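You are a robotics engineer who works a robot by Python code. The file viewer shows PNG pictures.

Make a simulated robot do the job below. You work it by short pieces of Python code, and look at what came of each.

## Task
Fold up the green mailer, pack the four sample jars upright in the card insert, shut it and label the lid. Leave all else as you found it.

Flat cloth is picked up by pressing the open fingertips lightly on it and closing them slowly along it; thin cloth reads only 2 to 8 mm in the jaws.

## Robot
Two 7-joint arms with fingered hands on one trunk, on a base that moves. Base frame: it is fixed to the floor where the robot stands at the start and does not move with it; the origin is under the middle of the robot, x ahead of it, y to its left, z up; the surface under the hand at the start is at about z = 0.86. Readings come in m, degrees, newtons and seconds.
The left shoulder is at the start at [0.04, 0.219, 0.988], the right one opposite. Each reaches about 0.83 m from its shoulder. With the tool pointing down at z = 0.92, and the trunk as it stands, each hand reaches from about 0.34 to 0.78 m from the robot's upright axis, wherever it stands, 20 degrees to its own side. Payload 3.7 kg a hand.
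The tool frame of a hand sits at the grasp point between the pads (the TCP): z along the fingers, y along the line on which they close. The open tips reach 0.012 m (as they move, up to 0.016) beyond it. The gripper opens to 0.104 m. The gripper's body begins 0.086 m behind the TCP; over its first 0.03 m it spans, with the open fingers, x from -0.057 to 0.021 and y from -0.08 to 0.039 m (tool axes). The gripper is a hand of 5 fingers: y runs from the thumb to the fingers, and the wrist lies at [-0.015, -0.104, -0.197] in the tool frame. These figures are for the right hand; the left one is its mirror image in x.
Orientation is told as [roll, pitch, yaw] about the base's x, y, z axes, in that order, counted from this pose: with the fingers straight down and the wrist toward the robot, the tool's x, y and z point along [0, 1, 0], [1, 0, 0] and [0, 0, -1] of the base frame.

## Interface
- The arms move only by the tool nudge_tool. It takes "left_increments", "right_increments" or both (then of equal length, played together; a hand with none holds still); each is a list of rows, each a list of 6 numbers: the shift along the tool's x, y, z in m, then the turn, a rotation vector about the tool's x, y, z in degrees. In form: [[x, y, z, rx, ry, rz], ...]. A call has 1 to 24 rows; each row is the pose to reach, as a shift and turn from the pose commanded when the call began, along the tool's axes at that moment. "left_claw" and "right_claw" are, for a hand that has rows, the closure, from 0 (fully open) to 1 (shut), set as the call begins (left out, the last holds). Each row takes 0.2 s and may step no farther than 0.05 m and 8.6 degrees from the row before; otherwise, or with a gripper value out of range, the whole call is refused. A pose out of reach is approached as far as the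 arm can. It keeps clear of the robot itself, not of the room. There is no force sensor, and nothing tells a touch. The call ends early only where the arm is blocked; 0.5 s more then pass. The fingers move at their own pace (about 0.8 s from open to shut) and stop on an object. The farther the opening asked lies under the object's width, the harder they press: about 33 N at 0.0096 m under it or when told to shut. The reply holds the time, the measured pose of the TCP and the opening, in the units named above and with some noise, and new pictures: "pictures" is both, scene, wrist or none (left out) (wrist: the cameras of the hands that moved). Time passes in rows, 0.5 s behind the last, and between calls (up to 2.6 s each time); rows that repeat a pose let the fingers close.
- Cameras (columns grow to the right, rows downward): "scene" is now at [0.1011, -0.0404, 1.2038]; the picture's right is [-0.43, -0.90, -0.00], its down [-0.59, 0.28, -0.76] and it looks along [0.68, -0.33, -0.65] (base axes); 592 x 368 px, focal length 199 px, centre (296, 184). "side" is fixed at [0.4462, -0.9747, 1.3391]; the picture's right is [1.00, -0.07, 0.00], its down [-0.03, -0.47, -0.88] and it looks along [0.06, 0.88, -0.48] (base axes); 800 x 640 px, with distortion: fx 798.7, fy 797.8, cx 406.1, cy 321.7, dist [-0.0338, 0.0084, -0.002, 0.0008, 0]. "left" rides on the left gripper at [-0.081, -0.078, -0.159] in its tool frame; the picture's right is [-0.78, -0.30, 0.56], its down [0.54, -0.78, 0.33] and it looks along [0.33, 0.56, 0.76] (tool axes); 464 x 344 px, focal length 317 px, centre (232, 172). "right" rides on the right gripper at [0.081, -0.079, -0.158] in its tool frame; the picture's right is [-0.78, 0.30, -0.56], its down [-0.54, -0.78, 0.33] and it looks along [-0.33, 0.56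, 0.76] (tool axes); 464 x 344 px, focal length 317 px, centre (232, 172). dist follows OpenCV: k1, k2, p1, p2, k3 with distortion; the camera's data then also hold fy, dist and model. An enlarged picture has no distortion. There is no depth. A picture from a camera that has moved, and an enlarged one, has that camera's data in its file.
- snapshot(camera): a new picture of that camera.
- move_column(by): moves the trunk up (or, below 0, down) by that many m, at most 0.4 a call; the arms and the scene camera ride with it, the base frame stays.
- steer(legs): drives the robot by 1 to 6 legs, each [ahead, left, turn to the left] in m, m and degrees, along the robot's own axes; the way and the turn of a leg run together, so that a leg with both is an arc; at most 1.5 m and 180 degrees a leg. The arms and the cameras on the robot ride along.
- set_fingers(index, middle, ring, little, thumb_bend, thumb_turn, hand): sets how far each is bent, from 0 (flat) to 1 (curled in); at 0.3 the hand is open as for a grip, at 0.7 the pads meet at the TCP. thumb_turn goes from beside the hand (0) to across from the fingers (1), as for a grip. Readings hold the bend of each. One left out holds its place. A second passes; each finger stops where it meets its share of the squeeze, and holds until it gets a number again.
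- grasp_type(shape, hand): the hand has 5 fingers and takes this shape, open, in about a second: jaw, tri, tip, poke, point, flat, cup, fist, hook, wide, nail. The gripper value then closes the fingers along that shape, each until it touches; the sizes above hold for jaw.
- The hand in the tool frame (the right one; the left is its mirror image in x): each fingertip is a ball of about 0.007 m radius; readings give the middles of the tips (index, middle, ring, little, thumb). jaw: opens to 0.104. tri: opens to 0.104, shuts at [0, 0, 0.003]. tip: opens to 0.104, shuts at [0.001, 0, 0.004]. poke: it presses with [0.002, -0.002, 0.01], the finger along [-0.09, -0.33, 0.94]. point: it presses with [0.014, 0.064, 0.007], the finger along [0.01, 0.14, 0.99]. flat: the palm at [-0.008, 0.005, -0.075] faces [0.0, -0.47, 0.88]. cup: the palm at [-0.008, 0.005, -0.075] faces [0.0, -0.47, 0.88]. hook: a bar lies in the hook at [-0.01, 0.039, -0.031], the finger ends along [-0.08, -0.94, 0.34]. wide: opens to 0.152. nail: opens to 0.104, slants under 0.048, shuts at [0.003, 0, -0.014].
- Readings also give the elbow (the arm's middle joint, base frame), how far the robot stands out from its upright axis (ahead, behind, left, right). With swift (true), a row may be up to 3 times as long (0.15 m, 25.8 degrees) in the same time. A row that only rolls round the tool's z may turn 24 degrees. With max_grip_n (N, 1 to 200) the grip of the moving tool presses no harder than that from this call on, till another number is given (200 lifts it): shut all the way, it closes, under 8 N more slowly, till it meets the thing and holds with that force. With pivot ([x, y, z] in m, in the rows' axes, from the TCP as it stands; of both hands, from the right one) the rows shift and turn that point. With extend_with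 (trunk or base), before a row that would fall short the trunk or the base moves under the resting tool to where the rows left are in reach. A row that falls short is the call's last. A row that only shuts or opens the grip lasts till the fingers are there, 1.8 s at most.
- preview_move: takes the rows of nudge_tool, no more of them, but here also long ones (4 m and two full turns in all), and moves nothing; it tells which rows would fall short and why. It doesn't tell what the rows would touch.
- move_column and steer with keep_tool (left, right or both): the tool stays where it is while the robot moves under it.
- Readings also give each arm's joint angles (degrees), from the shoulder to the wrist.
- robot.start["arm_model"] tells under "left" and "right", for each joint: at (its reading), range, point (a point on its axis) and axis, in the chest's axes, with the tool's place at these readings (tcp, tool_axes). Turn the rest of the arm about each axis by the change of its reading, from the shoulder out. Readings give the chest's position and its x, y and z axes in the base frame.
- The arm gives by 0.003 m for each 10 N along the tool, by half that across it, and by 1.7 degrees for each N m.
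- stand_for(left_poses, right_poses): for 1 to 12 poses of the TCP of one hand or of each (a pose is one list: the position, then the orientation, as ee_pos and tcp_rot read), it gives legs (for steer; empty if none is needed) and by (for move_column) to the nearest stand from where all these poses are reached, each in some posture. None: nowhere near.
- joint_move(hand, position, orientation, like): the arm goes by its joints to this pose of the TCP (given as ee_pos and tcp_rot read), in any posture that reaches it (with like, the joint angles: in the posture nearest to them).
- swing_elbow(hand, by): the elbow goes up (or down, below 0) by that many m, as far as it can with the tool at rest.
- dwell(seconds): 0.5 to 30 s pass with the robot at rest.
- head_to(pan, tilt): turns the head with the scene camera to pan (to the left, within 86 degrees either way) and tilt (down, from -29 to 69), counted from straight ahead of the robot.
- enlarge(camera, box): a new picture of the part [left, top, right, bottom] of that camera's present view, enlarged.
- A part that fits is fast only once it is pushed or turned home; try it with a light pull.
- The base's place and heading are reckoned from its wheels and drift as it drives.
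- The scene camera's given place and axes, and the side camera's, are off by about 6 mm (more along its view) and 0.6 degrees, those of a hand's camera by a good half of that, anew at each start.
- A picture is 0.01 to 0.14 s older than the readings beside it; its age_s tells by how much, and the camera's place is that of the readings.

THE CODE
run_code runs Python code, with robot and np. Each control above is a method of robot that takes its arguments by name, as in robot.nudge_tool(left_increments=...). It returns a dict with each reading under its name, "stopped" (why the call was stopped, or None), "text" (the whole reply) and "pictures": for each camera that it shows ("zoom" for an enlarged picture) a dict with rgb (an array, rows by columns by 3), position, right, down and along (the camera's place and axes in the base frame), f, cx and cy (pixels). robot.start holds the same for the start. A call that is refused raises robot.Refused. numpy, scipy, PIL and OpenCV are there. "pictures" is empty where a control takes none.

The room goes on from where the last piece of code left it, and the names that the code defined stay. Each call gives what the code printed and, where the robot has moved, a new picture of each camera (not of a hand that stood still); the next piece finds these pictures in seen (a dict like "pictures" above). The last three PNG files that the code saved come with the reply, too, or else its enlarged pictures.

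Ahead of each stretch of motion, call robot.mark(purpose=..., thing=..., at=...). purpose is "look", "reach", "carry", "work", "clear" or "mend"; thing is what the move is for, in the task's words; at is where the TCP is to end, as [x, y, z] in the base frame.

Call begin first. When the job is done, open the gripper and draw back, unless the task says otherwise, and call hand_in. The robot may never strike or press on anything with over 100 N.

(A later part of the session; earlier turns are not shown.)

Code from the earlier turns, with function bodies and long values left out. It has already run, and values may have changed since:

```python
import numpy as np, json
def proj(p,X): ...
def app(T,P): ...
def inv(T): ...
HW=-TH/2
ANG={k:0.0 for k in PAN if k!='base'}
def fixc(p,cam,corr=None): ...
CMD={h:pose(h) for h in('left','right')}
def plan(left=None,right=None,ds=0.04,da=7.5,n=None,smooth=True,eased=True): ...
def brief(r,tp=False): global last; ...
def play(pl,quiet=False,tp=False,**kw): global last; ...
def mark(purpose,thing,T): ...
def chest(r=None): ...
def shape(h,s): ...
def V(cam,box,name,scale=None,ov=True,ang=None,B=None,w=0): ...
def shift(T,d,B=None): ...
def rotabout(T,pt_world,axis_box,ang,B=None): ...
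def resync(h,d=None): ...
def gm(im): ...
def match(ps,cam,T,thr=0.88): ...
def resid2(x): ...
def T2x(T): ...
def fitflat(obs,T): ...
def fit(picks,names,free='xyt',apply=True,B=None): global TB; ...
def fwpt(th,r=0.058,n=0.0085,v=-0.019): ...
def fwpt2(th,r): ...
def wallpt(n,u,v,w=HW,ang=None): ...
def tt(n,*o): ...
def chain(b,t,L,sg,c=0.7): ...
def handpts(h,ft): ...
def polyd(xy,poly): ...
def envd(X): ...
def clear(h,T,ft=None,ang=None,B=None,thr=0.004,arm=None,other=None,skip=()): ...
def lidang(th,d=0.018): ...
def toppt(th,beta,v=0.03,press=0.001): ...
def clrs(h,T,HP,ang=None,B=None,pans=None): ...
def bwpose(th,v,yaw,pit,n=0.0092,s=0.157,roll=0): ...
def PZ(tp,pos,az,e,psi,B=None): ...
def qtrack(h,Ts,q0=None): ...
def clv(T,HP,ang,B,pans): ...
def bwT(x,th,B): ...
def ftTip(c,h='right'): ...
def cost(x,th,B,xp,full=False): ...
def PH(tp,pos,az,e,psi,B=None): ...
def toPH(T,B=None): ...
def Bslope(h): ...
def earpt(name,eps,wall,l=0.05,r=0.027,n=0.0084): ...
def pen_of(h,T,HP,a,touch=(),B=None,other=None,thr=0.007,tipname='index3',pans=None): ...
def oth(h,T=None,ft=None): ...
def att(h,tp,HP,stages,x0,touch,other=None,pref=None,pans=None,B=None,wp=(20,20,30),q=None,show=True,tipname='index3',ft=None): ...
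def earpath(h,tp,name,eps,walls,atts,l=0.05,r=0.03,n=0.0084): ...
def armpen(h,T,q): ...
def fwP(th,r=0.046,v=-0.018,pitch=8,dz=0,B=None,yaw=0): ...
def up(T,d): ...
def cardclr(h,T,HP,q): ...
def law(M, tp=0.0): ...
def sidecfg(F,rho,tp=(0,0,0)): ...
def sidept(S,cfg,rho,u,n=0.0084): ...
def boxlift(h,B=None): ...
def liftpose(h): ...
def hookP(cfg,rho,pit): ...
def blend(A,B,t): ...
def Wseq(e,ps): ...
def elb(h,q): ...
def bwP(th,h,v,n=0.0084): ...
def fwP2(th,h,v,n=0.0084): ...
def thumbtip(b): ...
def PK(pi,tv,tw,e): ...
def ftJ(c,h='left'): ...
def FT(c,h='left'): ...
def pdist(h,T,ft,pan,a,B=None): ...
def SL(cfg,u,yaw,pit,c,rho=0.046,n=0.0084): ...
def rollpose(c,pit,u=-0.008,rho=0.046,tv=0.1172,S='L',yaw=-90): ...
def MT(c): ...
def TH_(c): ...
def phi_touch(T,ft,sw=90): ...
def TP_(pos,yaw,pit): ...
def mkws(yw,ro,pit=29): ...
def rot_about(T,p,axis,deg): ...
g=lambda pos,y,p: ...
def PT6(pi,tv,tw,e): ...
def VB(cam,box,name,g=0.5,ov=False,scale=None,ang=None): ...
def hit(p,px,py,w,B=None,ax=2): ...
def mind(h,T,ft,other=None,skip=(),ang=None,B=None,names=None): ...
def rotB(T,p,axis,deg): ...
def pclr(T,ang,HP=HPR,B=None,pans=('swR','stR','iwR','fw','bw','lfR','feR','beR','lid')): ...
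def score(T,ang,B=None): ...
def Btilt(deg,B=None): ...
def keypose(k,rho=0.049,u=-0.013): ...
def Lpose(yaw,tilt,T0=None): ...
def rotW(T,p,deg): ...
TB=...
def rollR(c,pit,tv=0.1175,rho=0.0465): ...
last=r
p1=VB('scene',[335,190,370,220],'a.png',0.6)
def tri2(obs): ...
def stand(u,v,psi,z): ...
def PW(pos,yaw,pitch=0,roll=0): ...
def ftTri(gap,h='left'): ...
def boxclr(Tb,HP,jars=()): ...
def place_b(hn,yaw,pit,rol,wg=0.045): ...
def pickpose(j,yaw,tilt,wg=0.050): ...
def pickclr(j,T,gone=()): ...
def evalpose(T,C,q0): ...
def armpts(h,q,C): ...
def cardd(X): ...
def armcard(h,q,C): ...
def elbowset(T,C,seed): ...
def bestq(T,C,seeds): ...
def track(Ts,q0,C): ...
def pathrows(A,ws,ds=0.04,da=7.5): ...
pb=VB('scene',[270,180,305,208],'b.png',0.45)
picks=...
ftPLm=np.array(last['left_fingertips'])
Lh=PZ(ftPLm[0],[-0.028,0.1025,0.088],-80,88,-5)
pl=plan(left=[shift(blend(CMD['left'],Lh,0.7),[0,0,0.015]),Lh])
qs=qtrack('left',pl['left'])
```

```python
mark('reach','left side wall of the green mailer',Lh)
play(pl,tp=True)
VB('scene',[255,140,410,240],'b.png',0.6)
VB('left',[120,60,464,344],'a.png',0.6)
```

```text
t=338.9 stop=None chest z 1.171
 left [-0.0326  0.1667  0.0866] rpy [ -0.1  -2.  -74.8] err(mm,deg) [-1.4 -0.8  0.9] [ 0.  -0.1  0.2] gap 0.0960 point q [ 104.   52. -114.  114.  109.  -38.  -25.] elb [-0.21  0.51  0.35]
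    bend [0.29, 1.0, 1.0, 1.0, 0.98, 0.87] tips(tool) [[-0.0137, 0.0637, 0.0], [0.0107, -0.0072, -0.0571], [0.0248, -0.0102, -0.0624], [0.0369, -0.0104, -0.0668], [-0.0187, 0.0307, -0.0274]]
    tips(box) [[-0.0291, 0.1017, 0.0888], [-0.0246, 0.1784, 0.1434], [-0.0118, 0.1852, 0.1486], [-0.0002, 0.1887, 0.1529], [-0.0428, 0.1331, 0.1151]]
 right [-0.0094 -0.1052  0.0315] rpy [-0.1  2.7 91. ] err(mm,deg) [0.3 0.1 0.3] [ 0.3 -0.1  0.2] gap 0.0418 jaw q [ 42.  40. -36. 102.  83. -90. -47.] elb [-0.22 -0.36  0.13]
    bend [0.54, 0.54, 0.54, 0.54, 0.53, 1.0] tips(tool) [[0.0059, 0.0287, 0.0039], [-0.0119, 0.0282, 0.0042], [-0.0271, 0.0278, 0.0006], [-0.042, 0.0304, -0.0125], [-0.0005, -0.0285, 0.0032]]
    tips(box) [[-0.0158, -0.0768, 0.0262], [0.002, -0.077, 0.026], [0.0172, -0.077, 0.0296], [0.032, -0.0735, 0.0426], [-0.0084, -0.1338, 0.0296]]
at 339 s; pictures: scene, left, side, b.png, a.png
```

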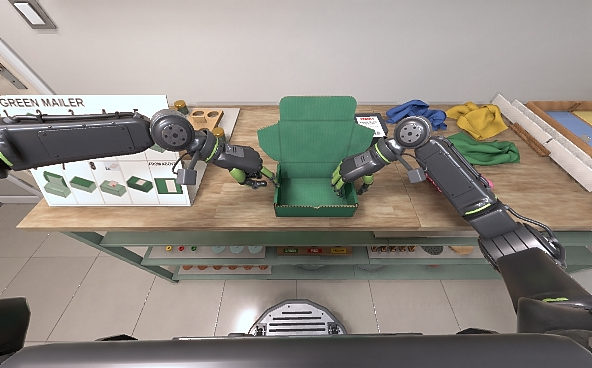

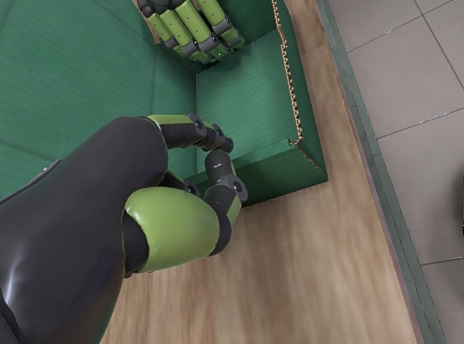

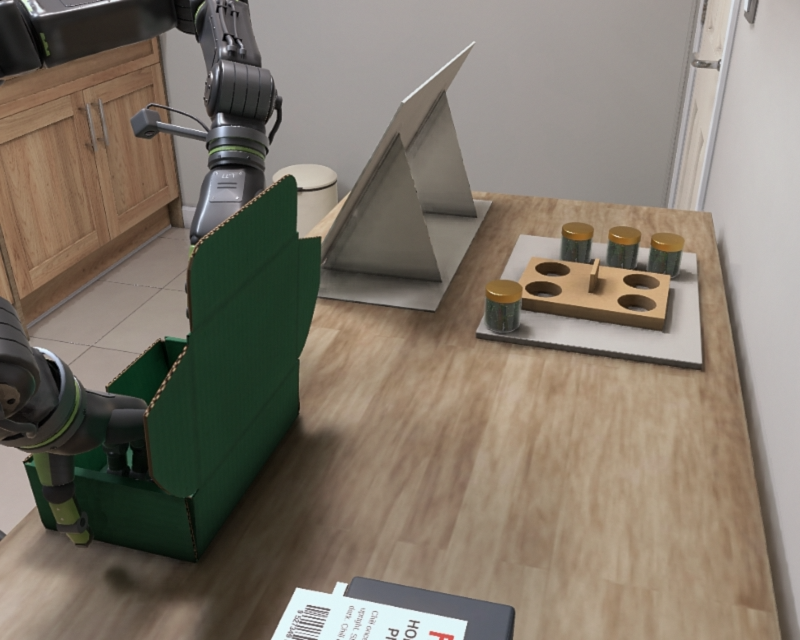

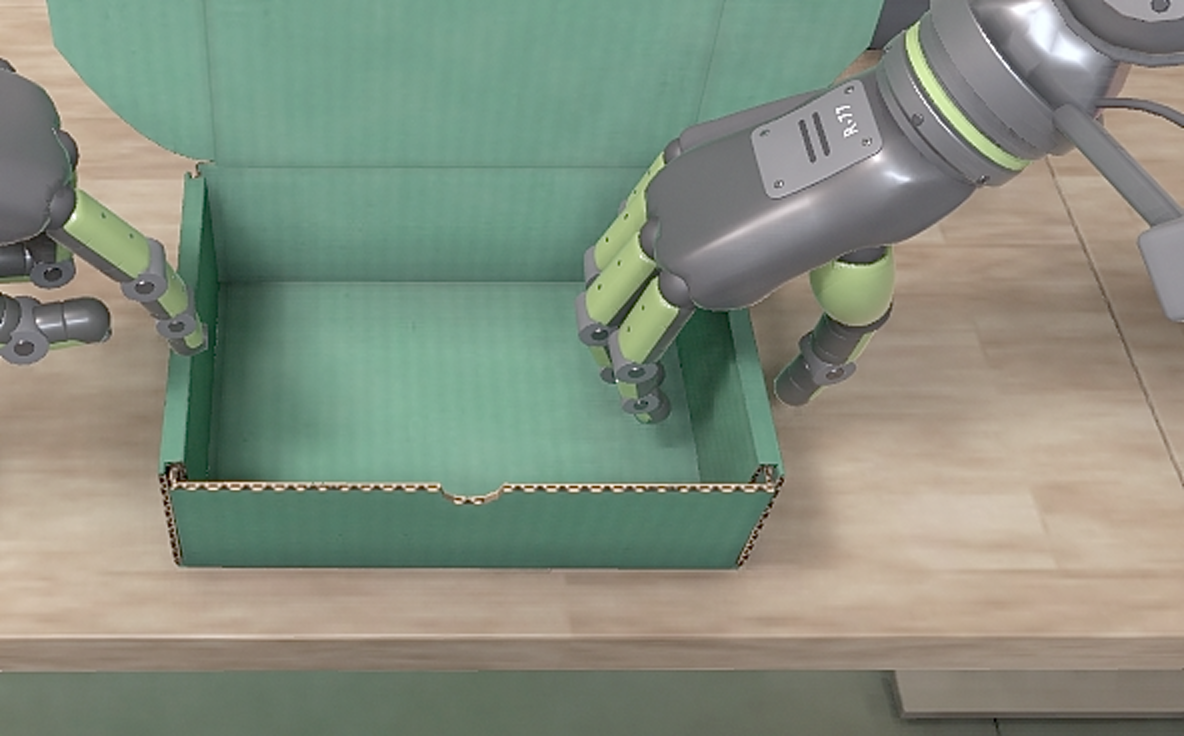

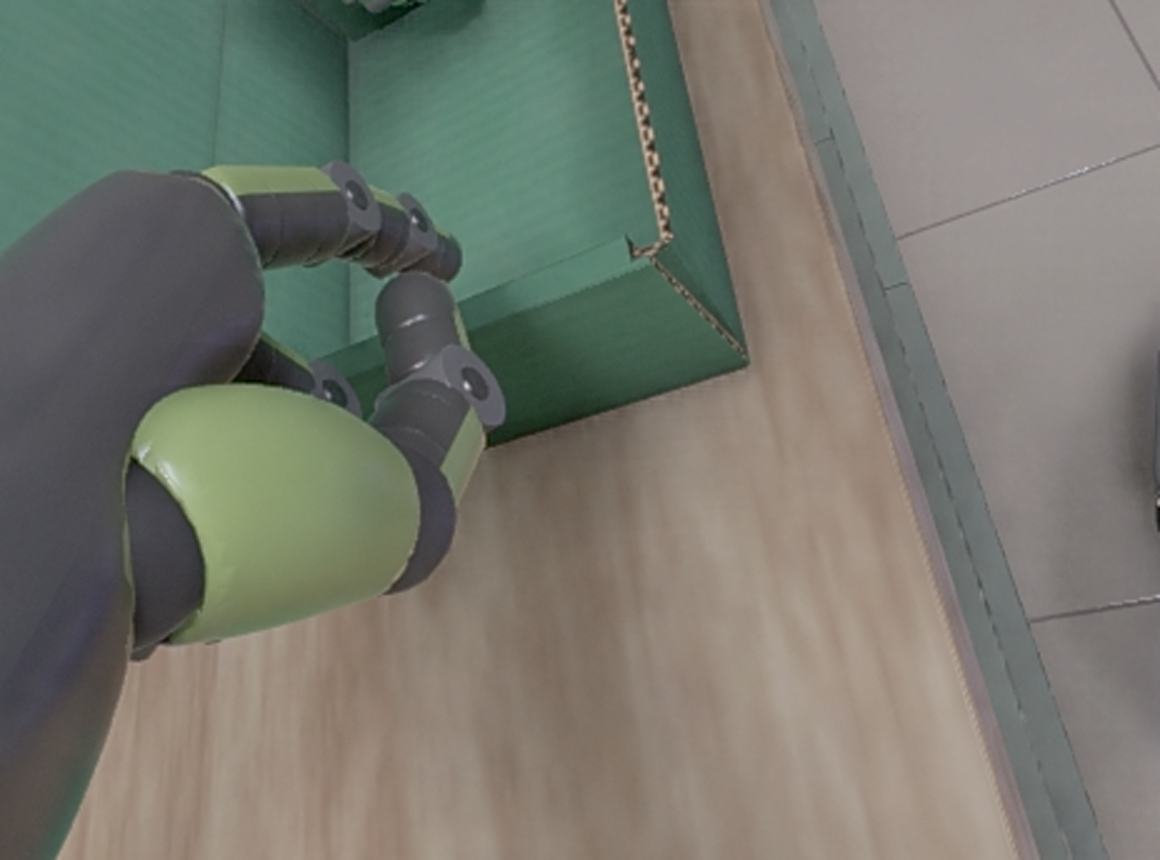

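```python
A=CMD['left']
T1=shift(A,[0.001,0.001,-0.011]);T2=shift(A,[0.000,0.0065,-0.023])
mark('work','left side wall tabs',T2)
play({'left':[blend(A,T1,0.6),T1,blend(T1,T2,0.5),T2]},tp=True)
VB('right',[215,15,285,75],'a.png',0.35)
VB('scene',[255,150,325,215],'b.png',0.6)
```

```text
t=340.2 stop=None chest z 1.171
 left [-0.0313  0.1722  0.0675] rpy [ -0.2  -3.3 -74.7] err(mm,deg) [-0.  -1.9  4.8] [-1.3 -0.3  0.3] gap 0.0000 point q [ 101.   53. -114.  114.  109.  -36.  -28.] elb [-0.22  0.52  0.34]
    bend [0.26, 1.0, 1.0, 1.0, 0.98, 0.87] tips(tool) [[-0.0142, 0.0672, -0.0021], [0.0107, -0.0072, -0.0571], [0.0248, -0.0102, -0.0624], [0.0369, -0.0104, -0.0668], [-0.0187, 0.0307, -0.0274]]
    tips(box) [[-0.0273, 0.1038, 0.0735], [-0.0235, 0.1851, 0.124], [-0.0108, 0.1921, 0.1291], [0.0008, 0.1957, 0.1335], [-0.0416, 0.1392, 0.0967]]
 right [-0.0099 -0.105   0.0315] rpy [-0.1  2.7 91. ] err(mm,deg) [-0.2  0.2  0.3] [ 0.3 -0.1  0.2] gap 0.0418 jaw q [ 42.  40. -36. 102.  83. -90. -47.] elb [-0.22 -0.36  0.13]
    bend [0.54, 0.54, 0.54, 0.54, 0.53, 1.0] tips(tool) [[0.0059, 0.0287, 0.0039], [-0.0119, 0.0282, 0.0042], [-0.0271, 0.0278, 0.0006], [-0.042, 0.0304, -0.0125], [-0.0005, -0.0285, 0.0032]]
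    tips(box) [[-0.0163, -0.0767, 0.0262], [0.0015, -0.0769, 0.026], [0.0167, -0.0768, 0.0296], [0.0315, -0.0734, 0.0426], [-0.0089, -0.1336, 0.0296]]
at 340 s; pictures: scene, left, side, a.png, b.png
```

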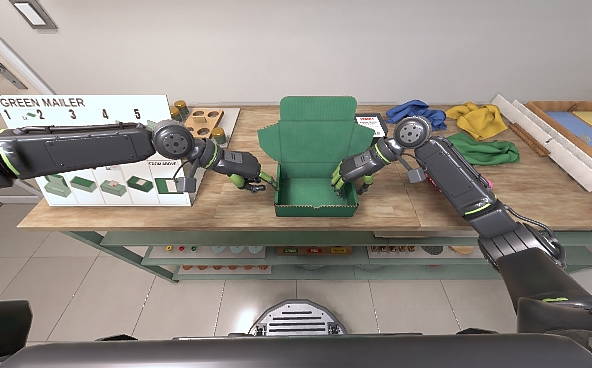

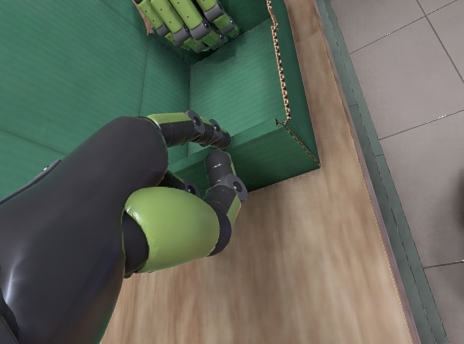

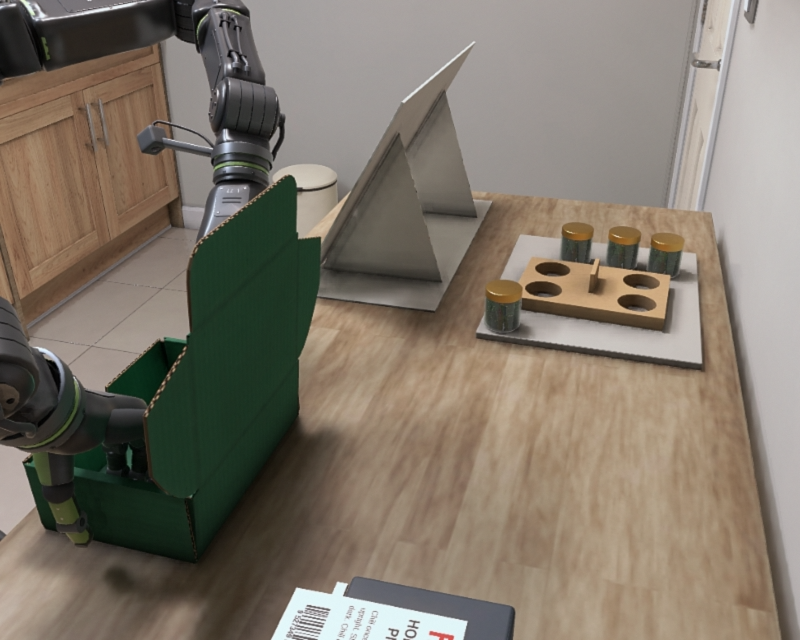

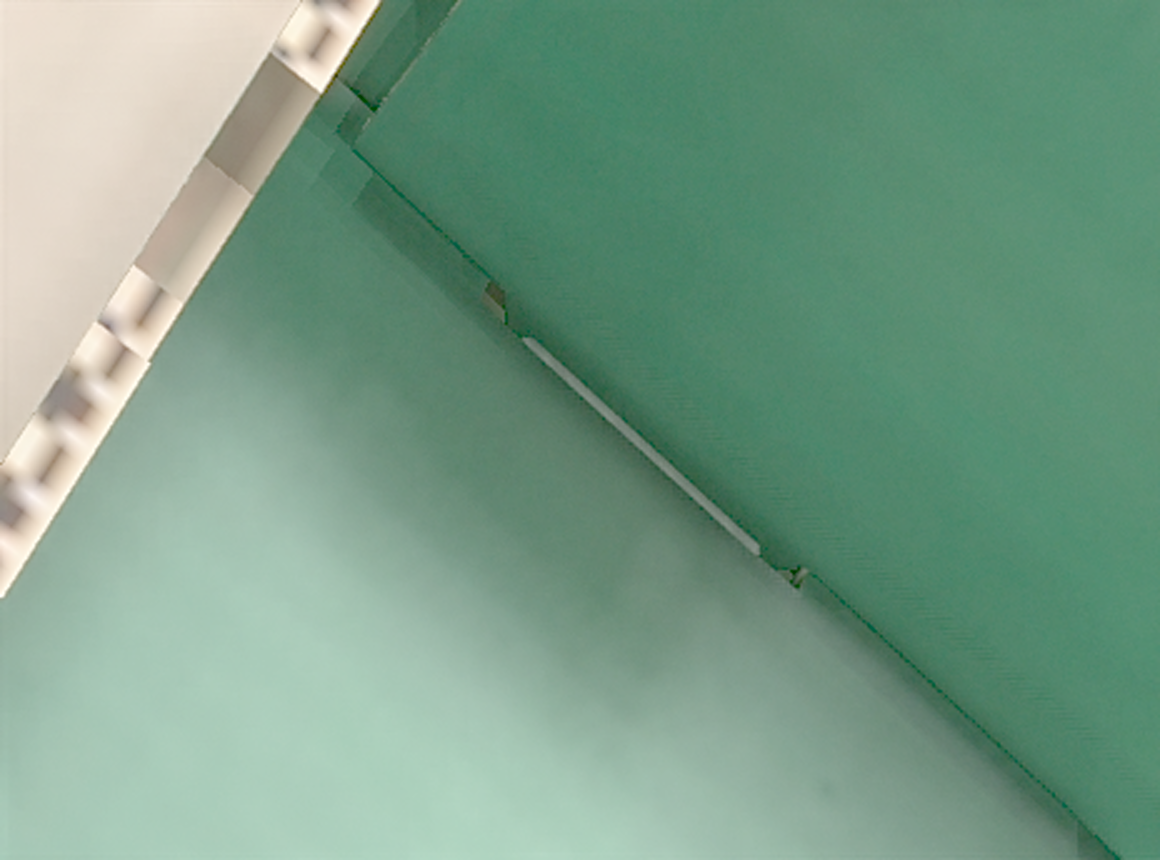

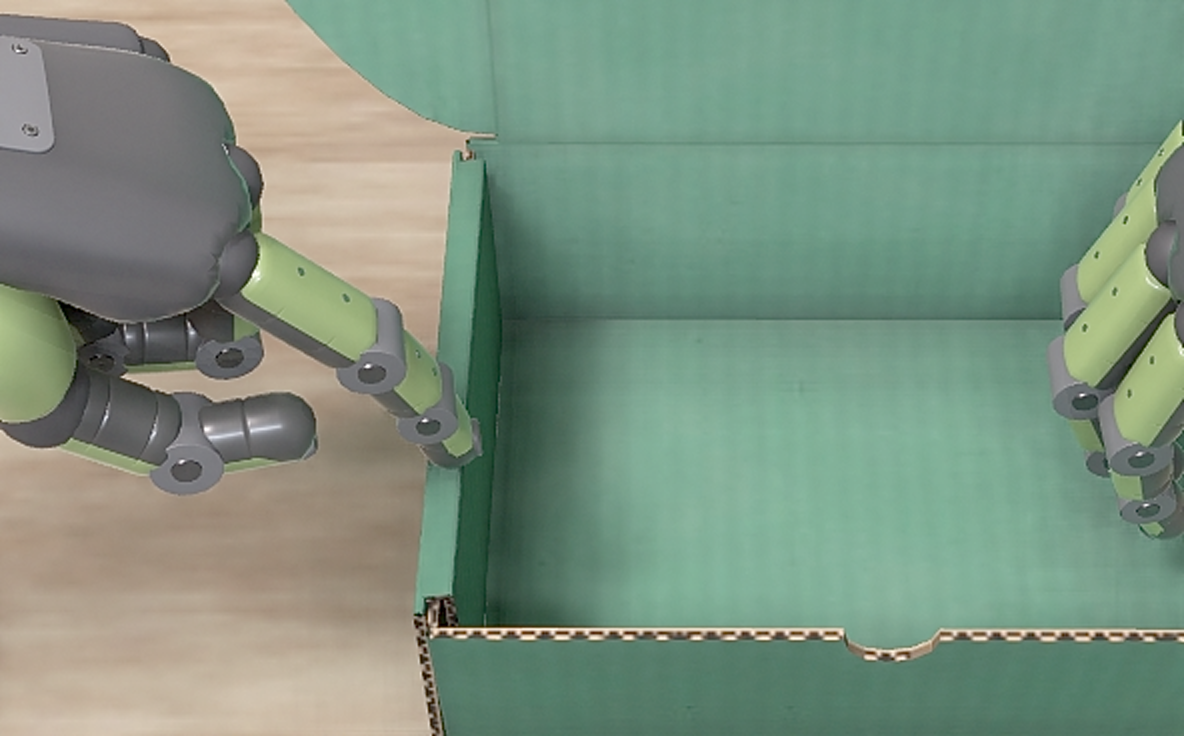

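```python
A=CMD['left']
T2=shift(A,[-0.0003,0.0040,-0.0115])
mark('work','left side wall tabs',T2)
play({'left':[blend(A,T2,0.5),T2]},tp=True)
VB('right',[215,15,285,75],'a.png',0.35)
VB('scene',[255,150,325,215],'b.png',0.6)
```

```text
t=341.1 stop=None chest z 1.171
 left [-0.0325  0.1764  0.0617] rpy [ -0.2  -5.  -74.8] err(mm,deg) [-0.9 -1.6 10.5] [-2.9 -0.8  0.2] gap 0.0000 point q [ 101.   54. -115.  114.  111.  -34.  -32.] elb [-0.22  0.52  0.34]
    bend [0.22, 1.0, 1.0, 1.0, 0.98, 0.87] tips(tool) [[-0.0154, 0.0712, -0.0037], [0.0107, -0.0072, -0.0571], [0.0248, -0.0102, -0.0624], [0.0369, -0.0104, -0.0668], [-0.0187, 0.0307, -0.0274]]
    tips(box) [[-0.0288, 0.1042, 0.0716], [-0.0251, 0.191, 0.1179], [-0.0124, 0.198, 0.1229], [-0.0009, 0.2018, 0.1272], [-0.043, 0.1443, 0.0917]]
 right [-0.011  -0.1037  0.0323] rpy [-0.1  2.7 91. ] err(mm,deg) [-1.3  1.5  1.1] [ 0.3 -0.1  0.2] gap 0.0418 jaw q [ 42.  39. -36. 102.  83. -90. -47.] elb [-0.22 -0.36  0.13]
    bend [0.54, 0.54, 0.54, 0.54, 0.53, 1.0] tips(tool) [[0.0059, 0.0287, 0.0039], [-0.0119, 0.0282, 0.0042], [-0.0271, 0.0278, 0.0006], [-0.042, 0.0304, -0.0125], [-0.0005, -0.0285, 0.0032]]
    tips(box) [[-0.0174, -0.0754, 0.027], [0.0004, -0.0756, 0.0268], [0.0156, -0.0755, 0.0304], [0.0304, -0.0721, 0.0434], [-0.01, -0.1323, 0.0304]]
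at 341 s; pictures: scene, left, side, a.png, b.png
```

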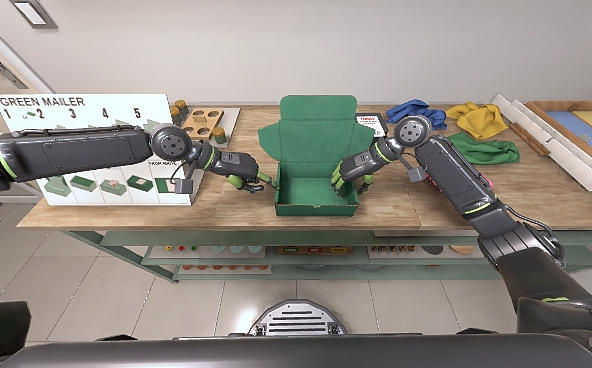

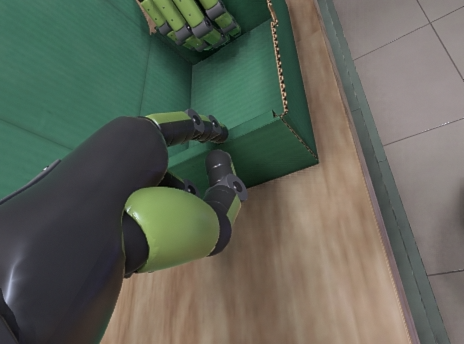

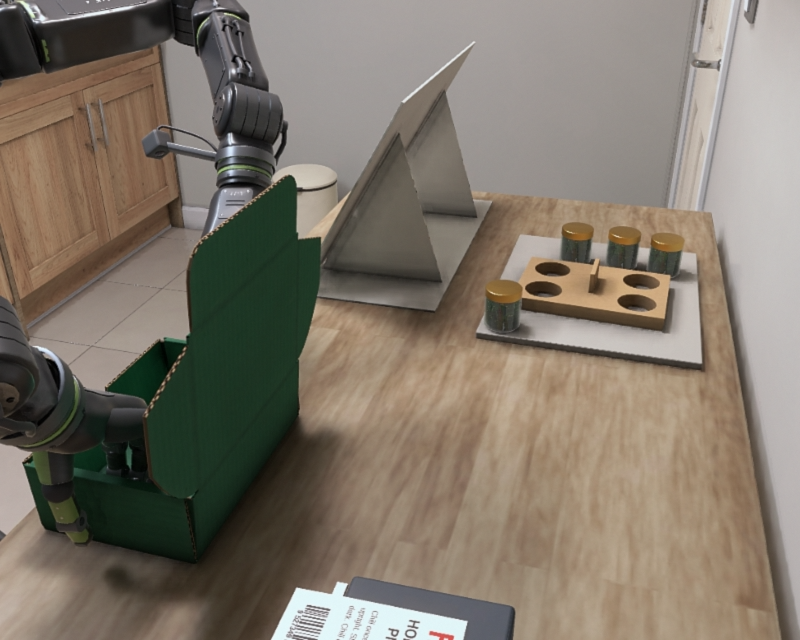

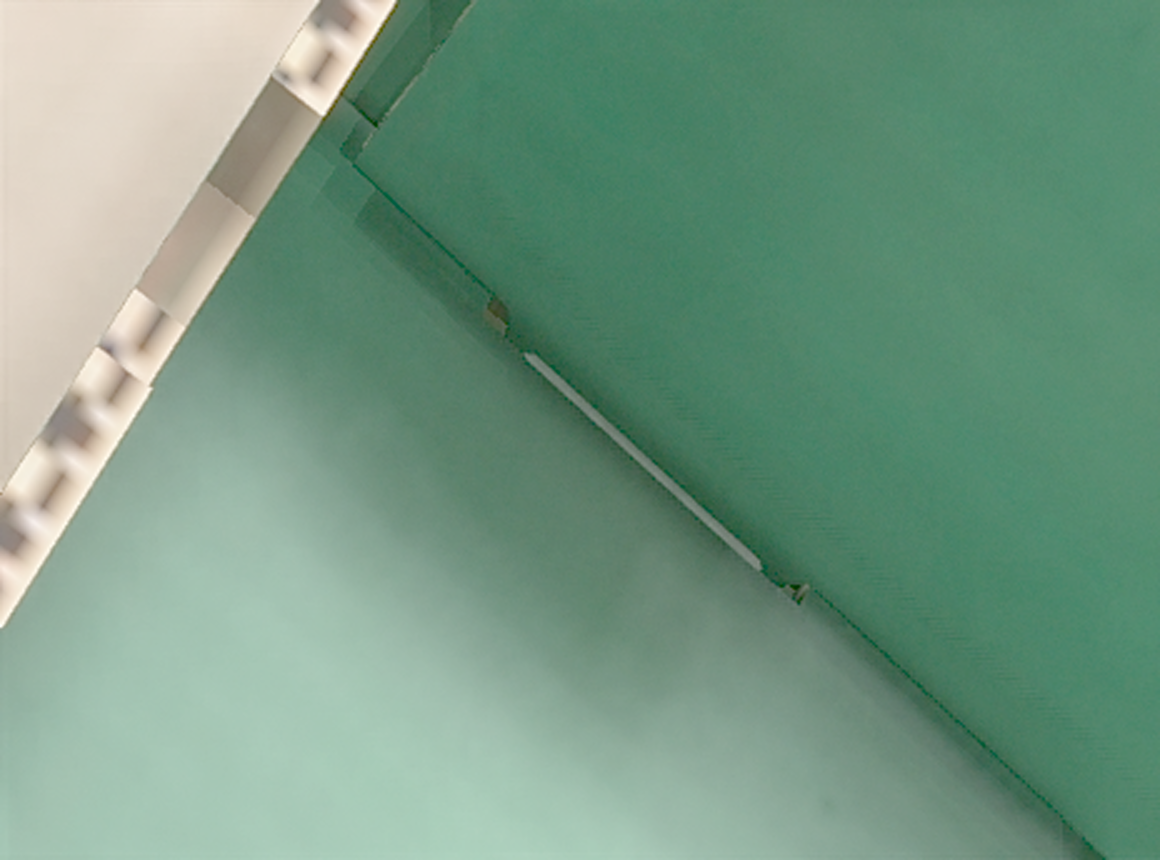

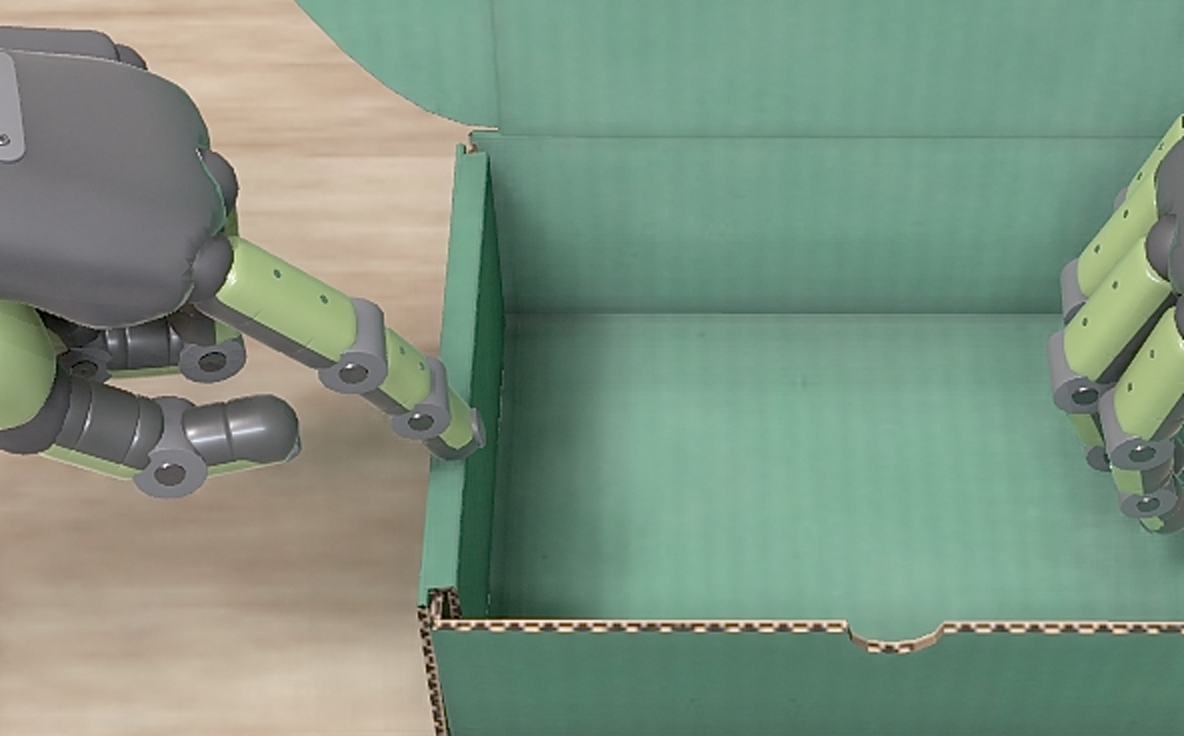

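```python
VB('left',[180,25,260,85],'a.png',0.35)
VB('right',[232,28,272,58],'b.png',0.3)
VB('scene',[272,180,296,208],'c.png',0.4)
```

```text
at 341 s; pictures: a.png, b.png, c.png
```

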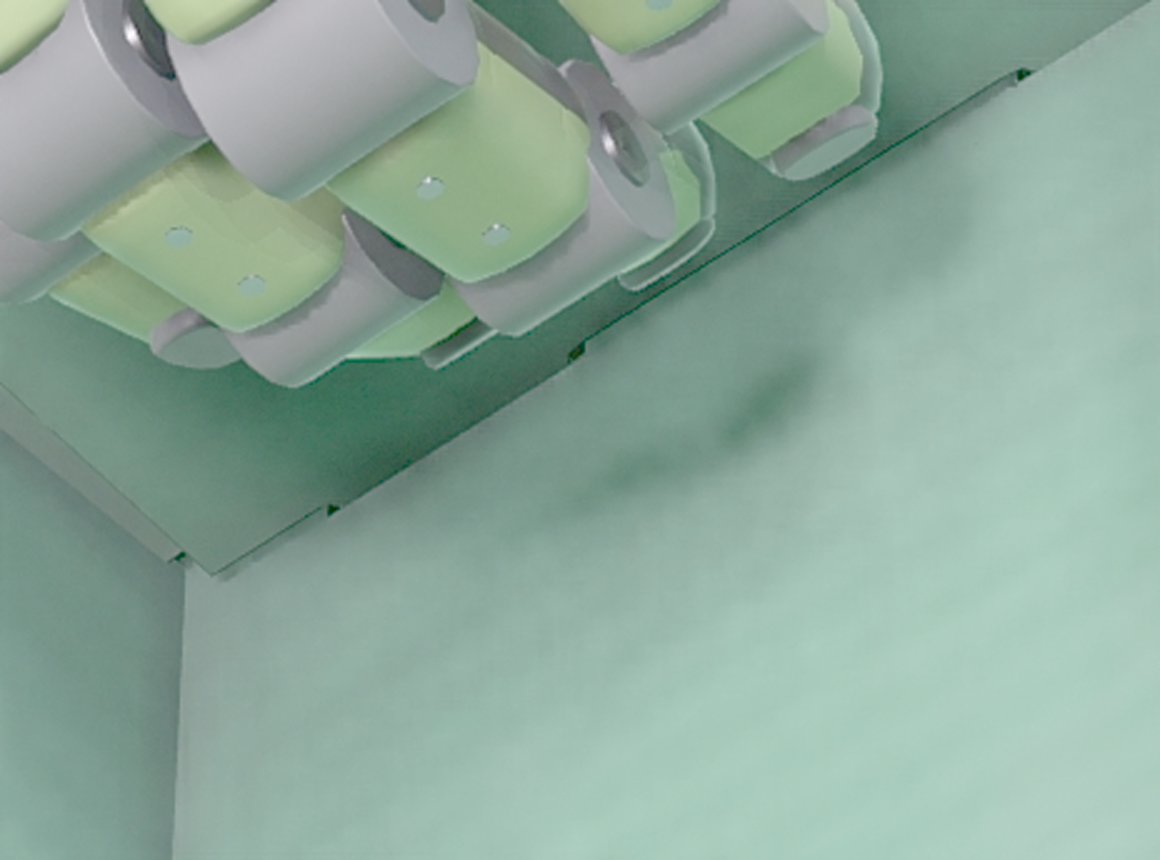

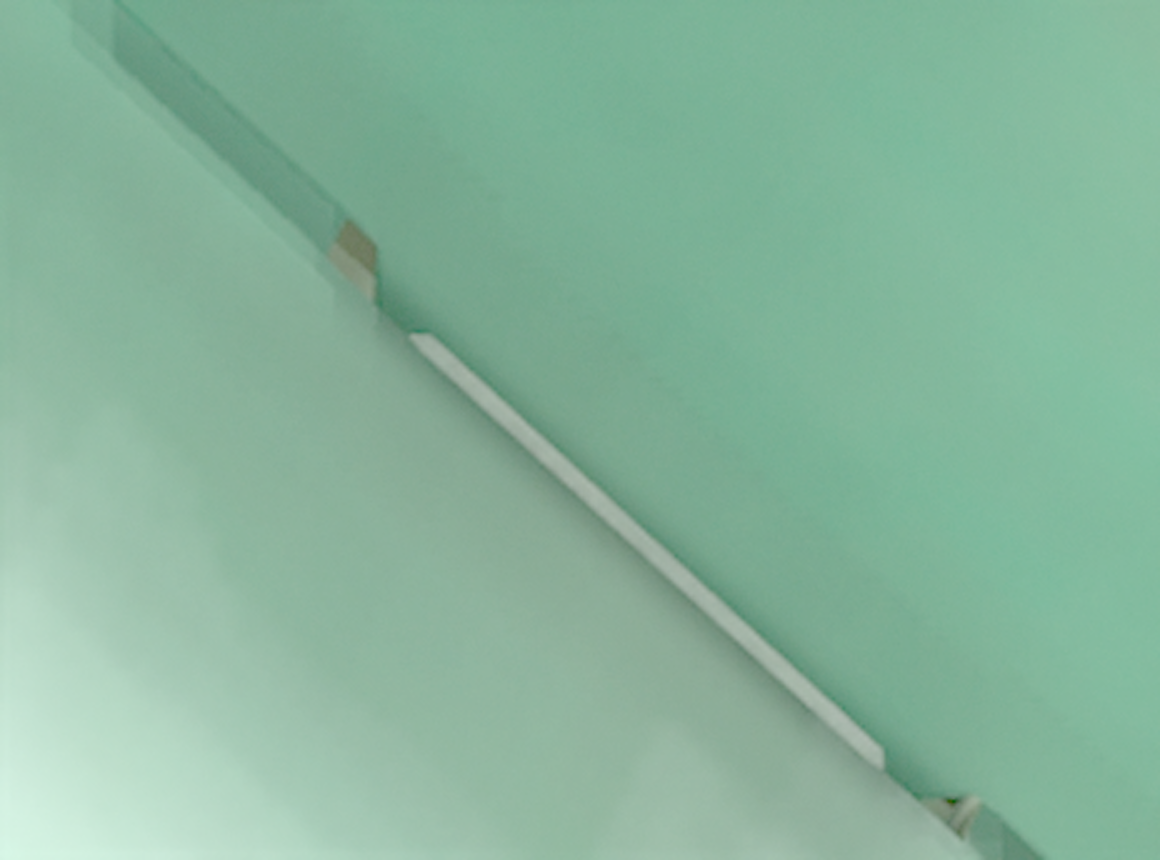

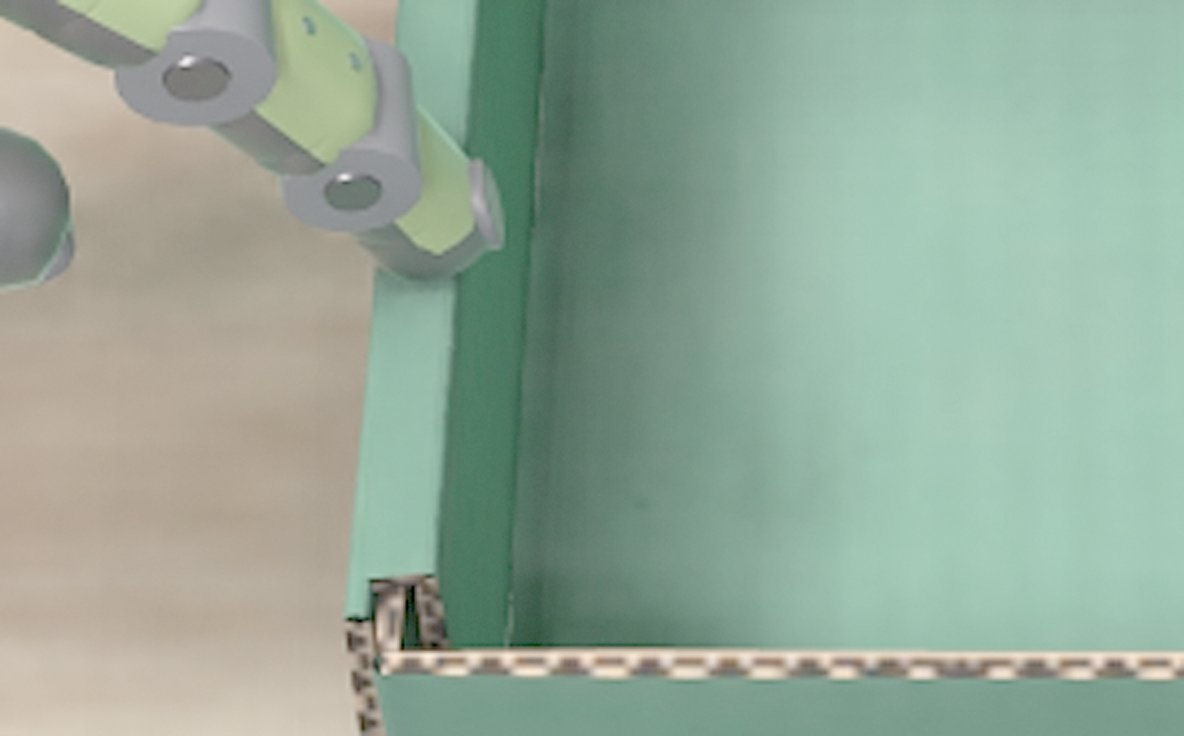

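```python
pa=VB('left',[196,42,228,66],'a.png',0.45)
pb=VB('left',[255,100,305,140],'b.png',0.45)
pc=VB('right',[275,68,335,113],'c.png',0.35)
for p in (pa,robot.snapshot(camera='right')['pictures']['right']): print(app(inv(TB),np.array(p['position'])))
```

```text
[-0.135   0.2437  0.2175]
[-0.0921 -0.1756  0.1928]
at 341 s; pictures: a.png, b.png, c.png
```

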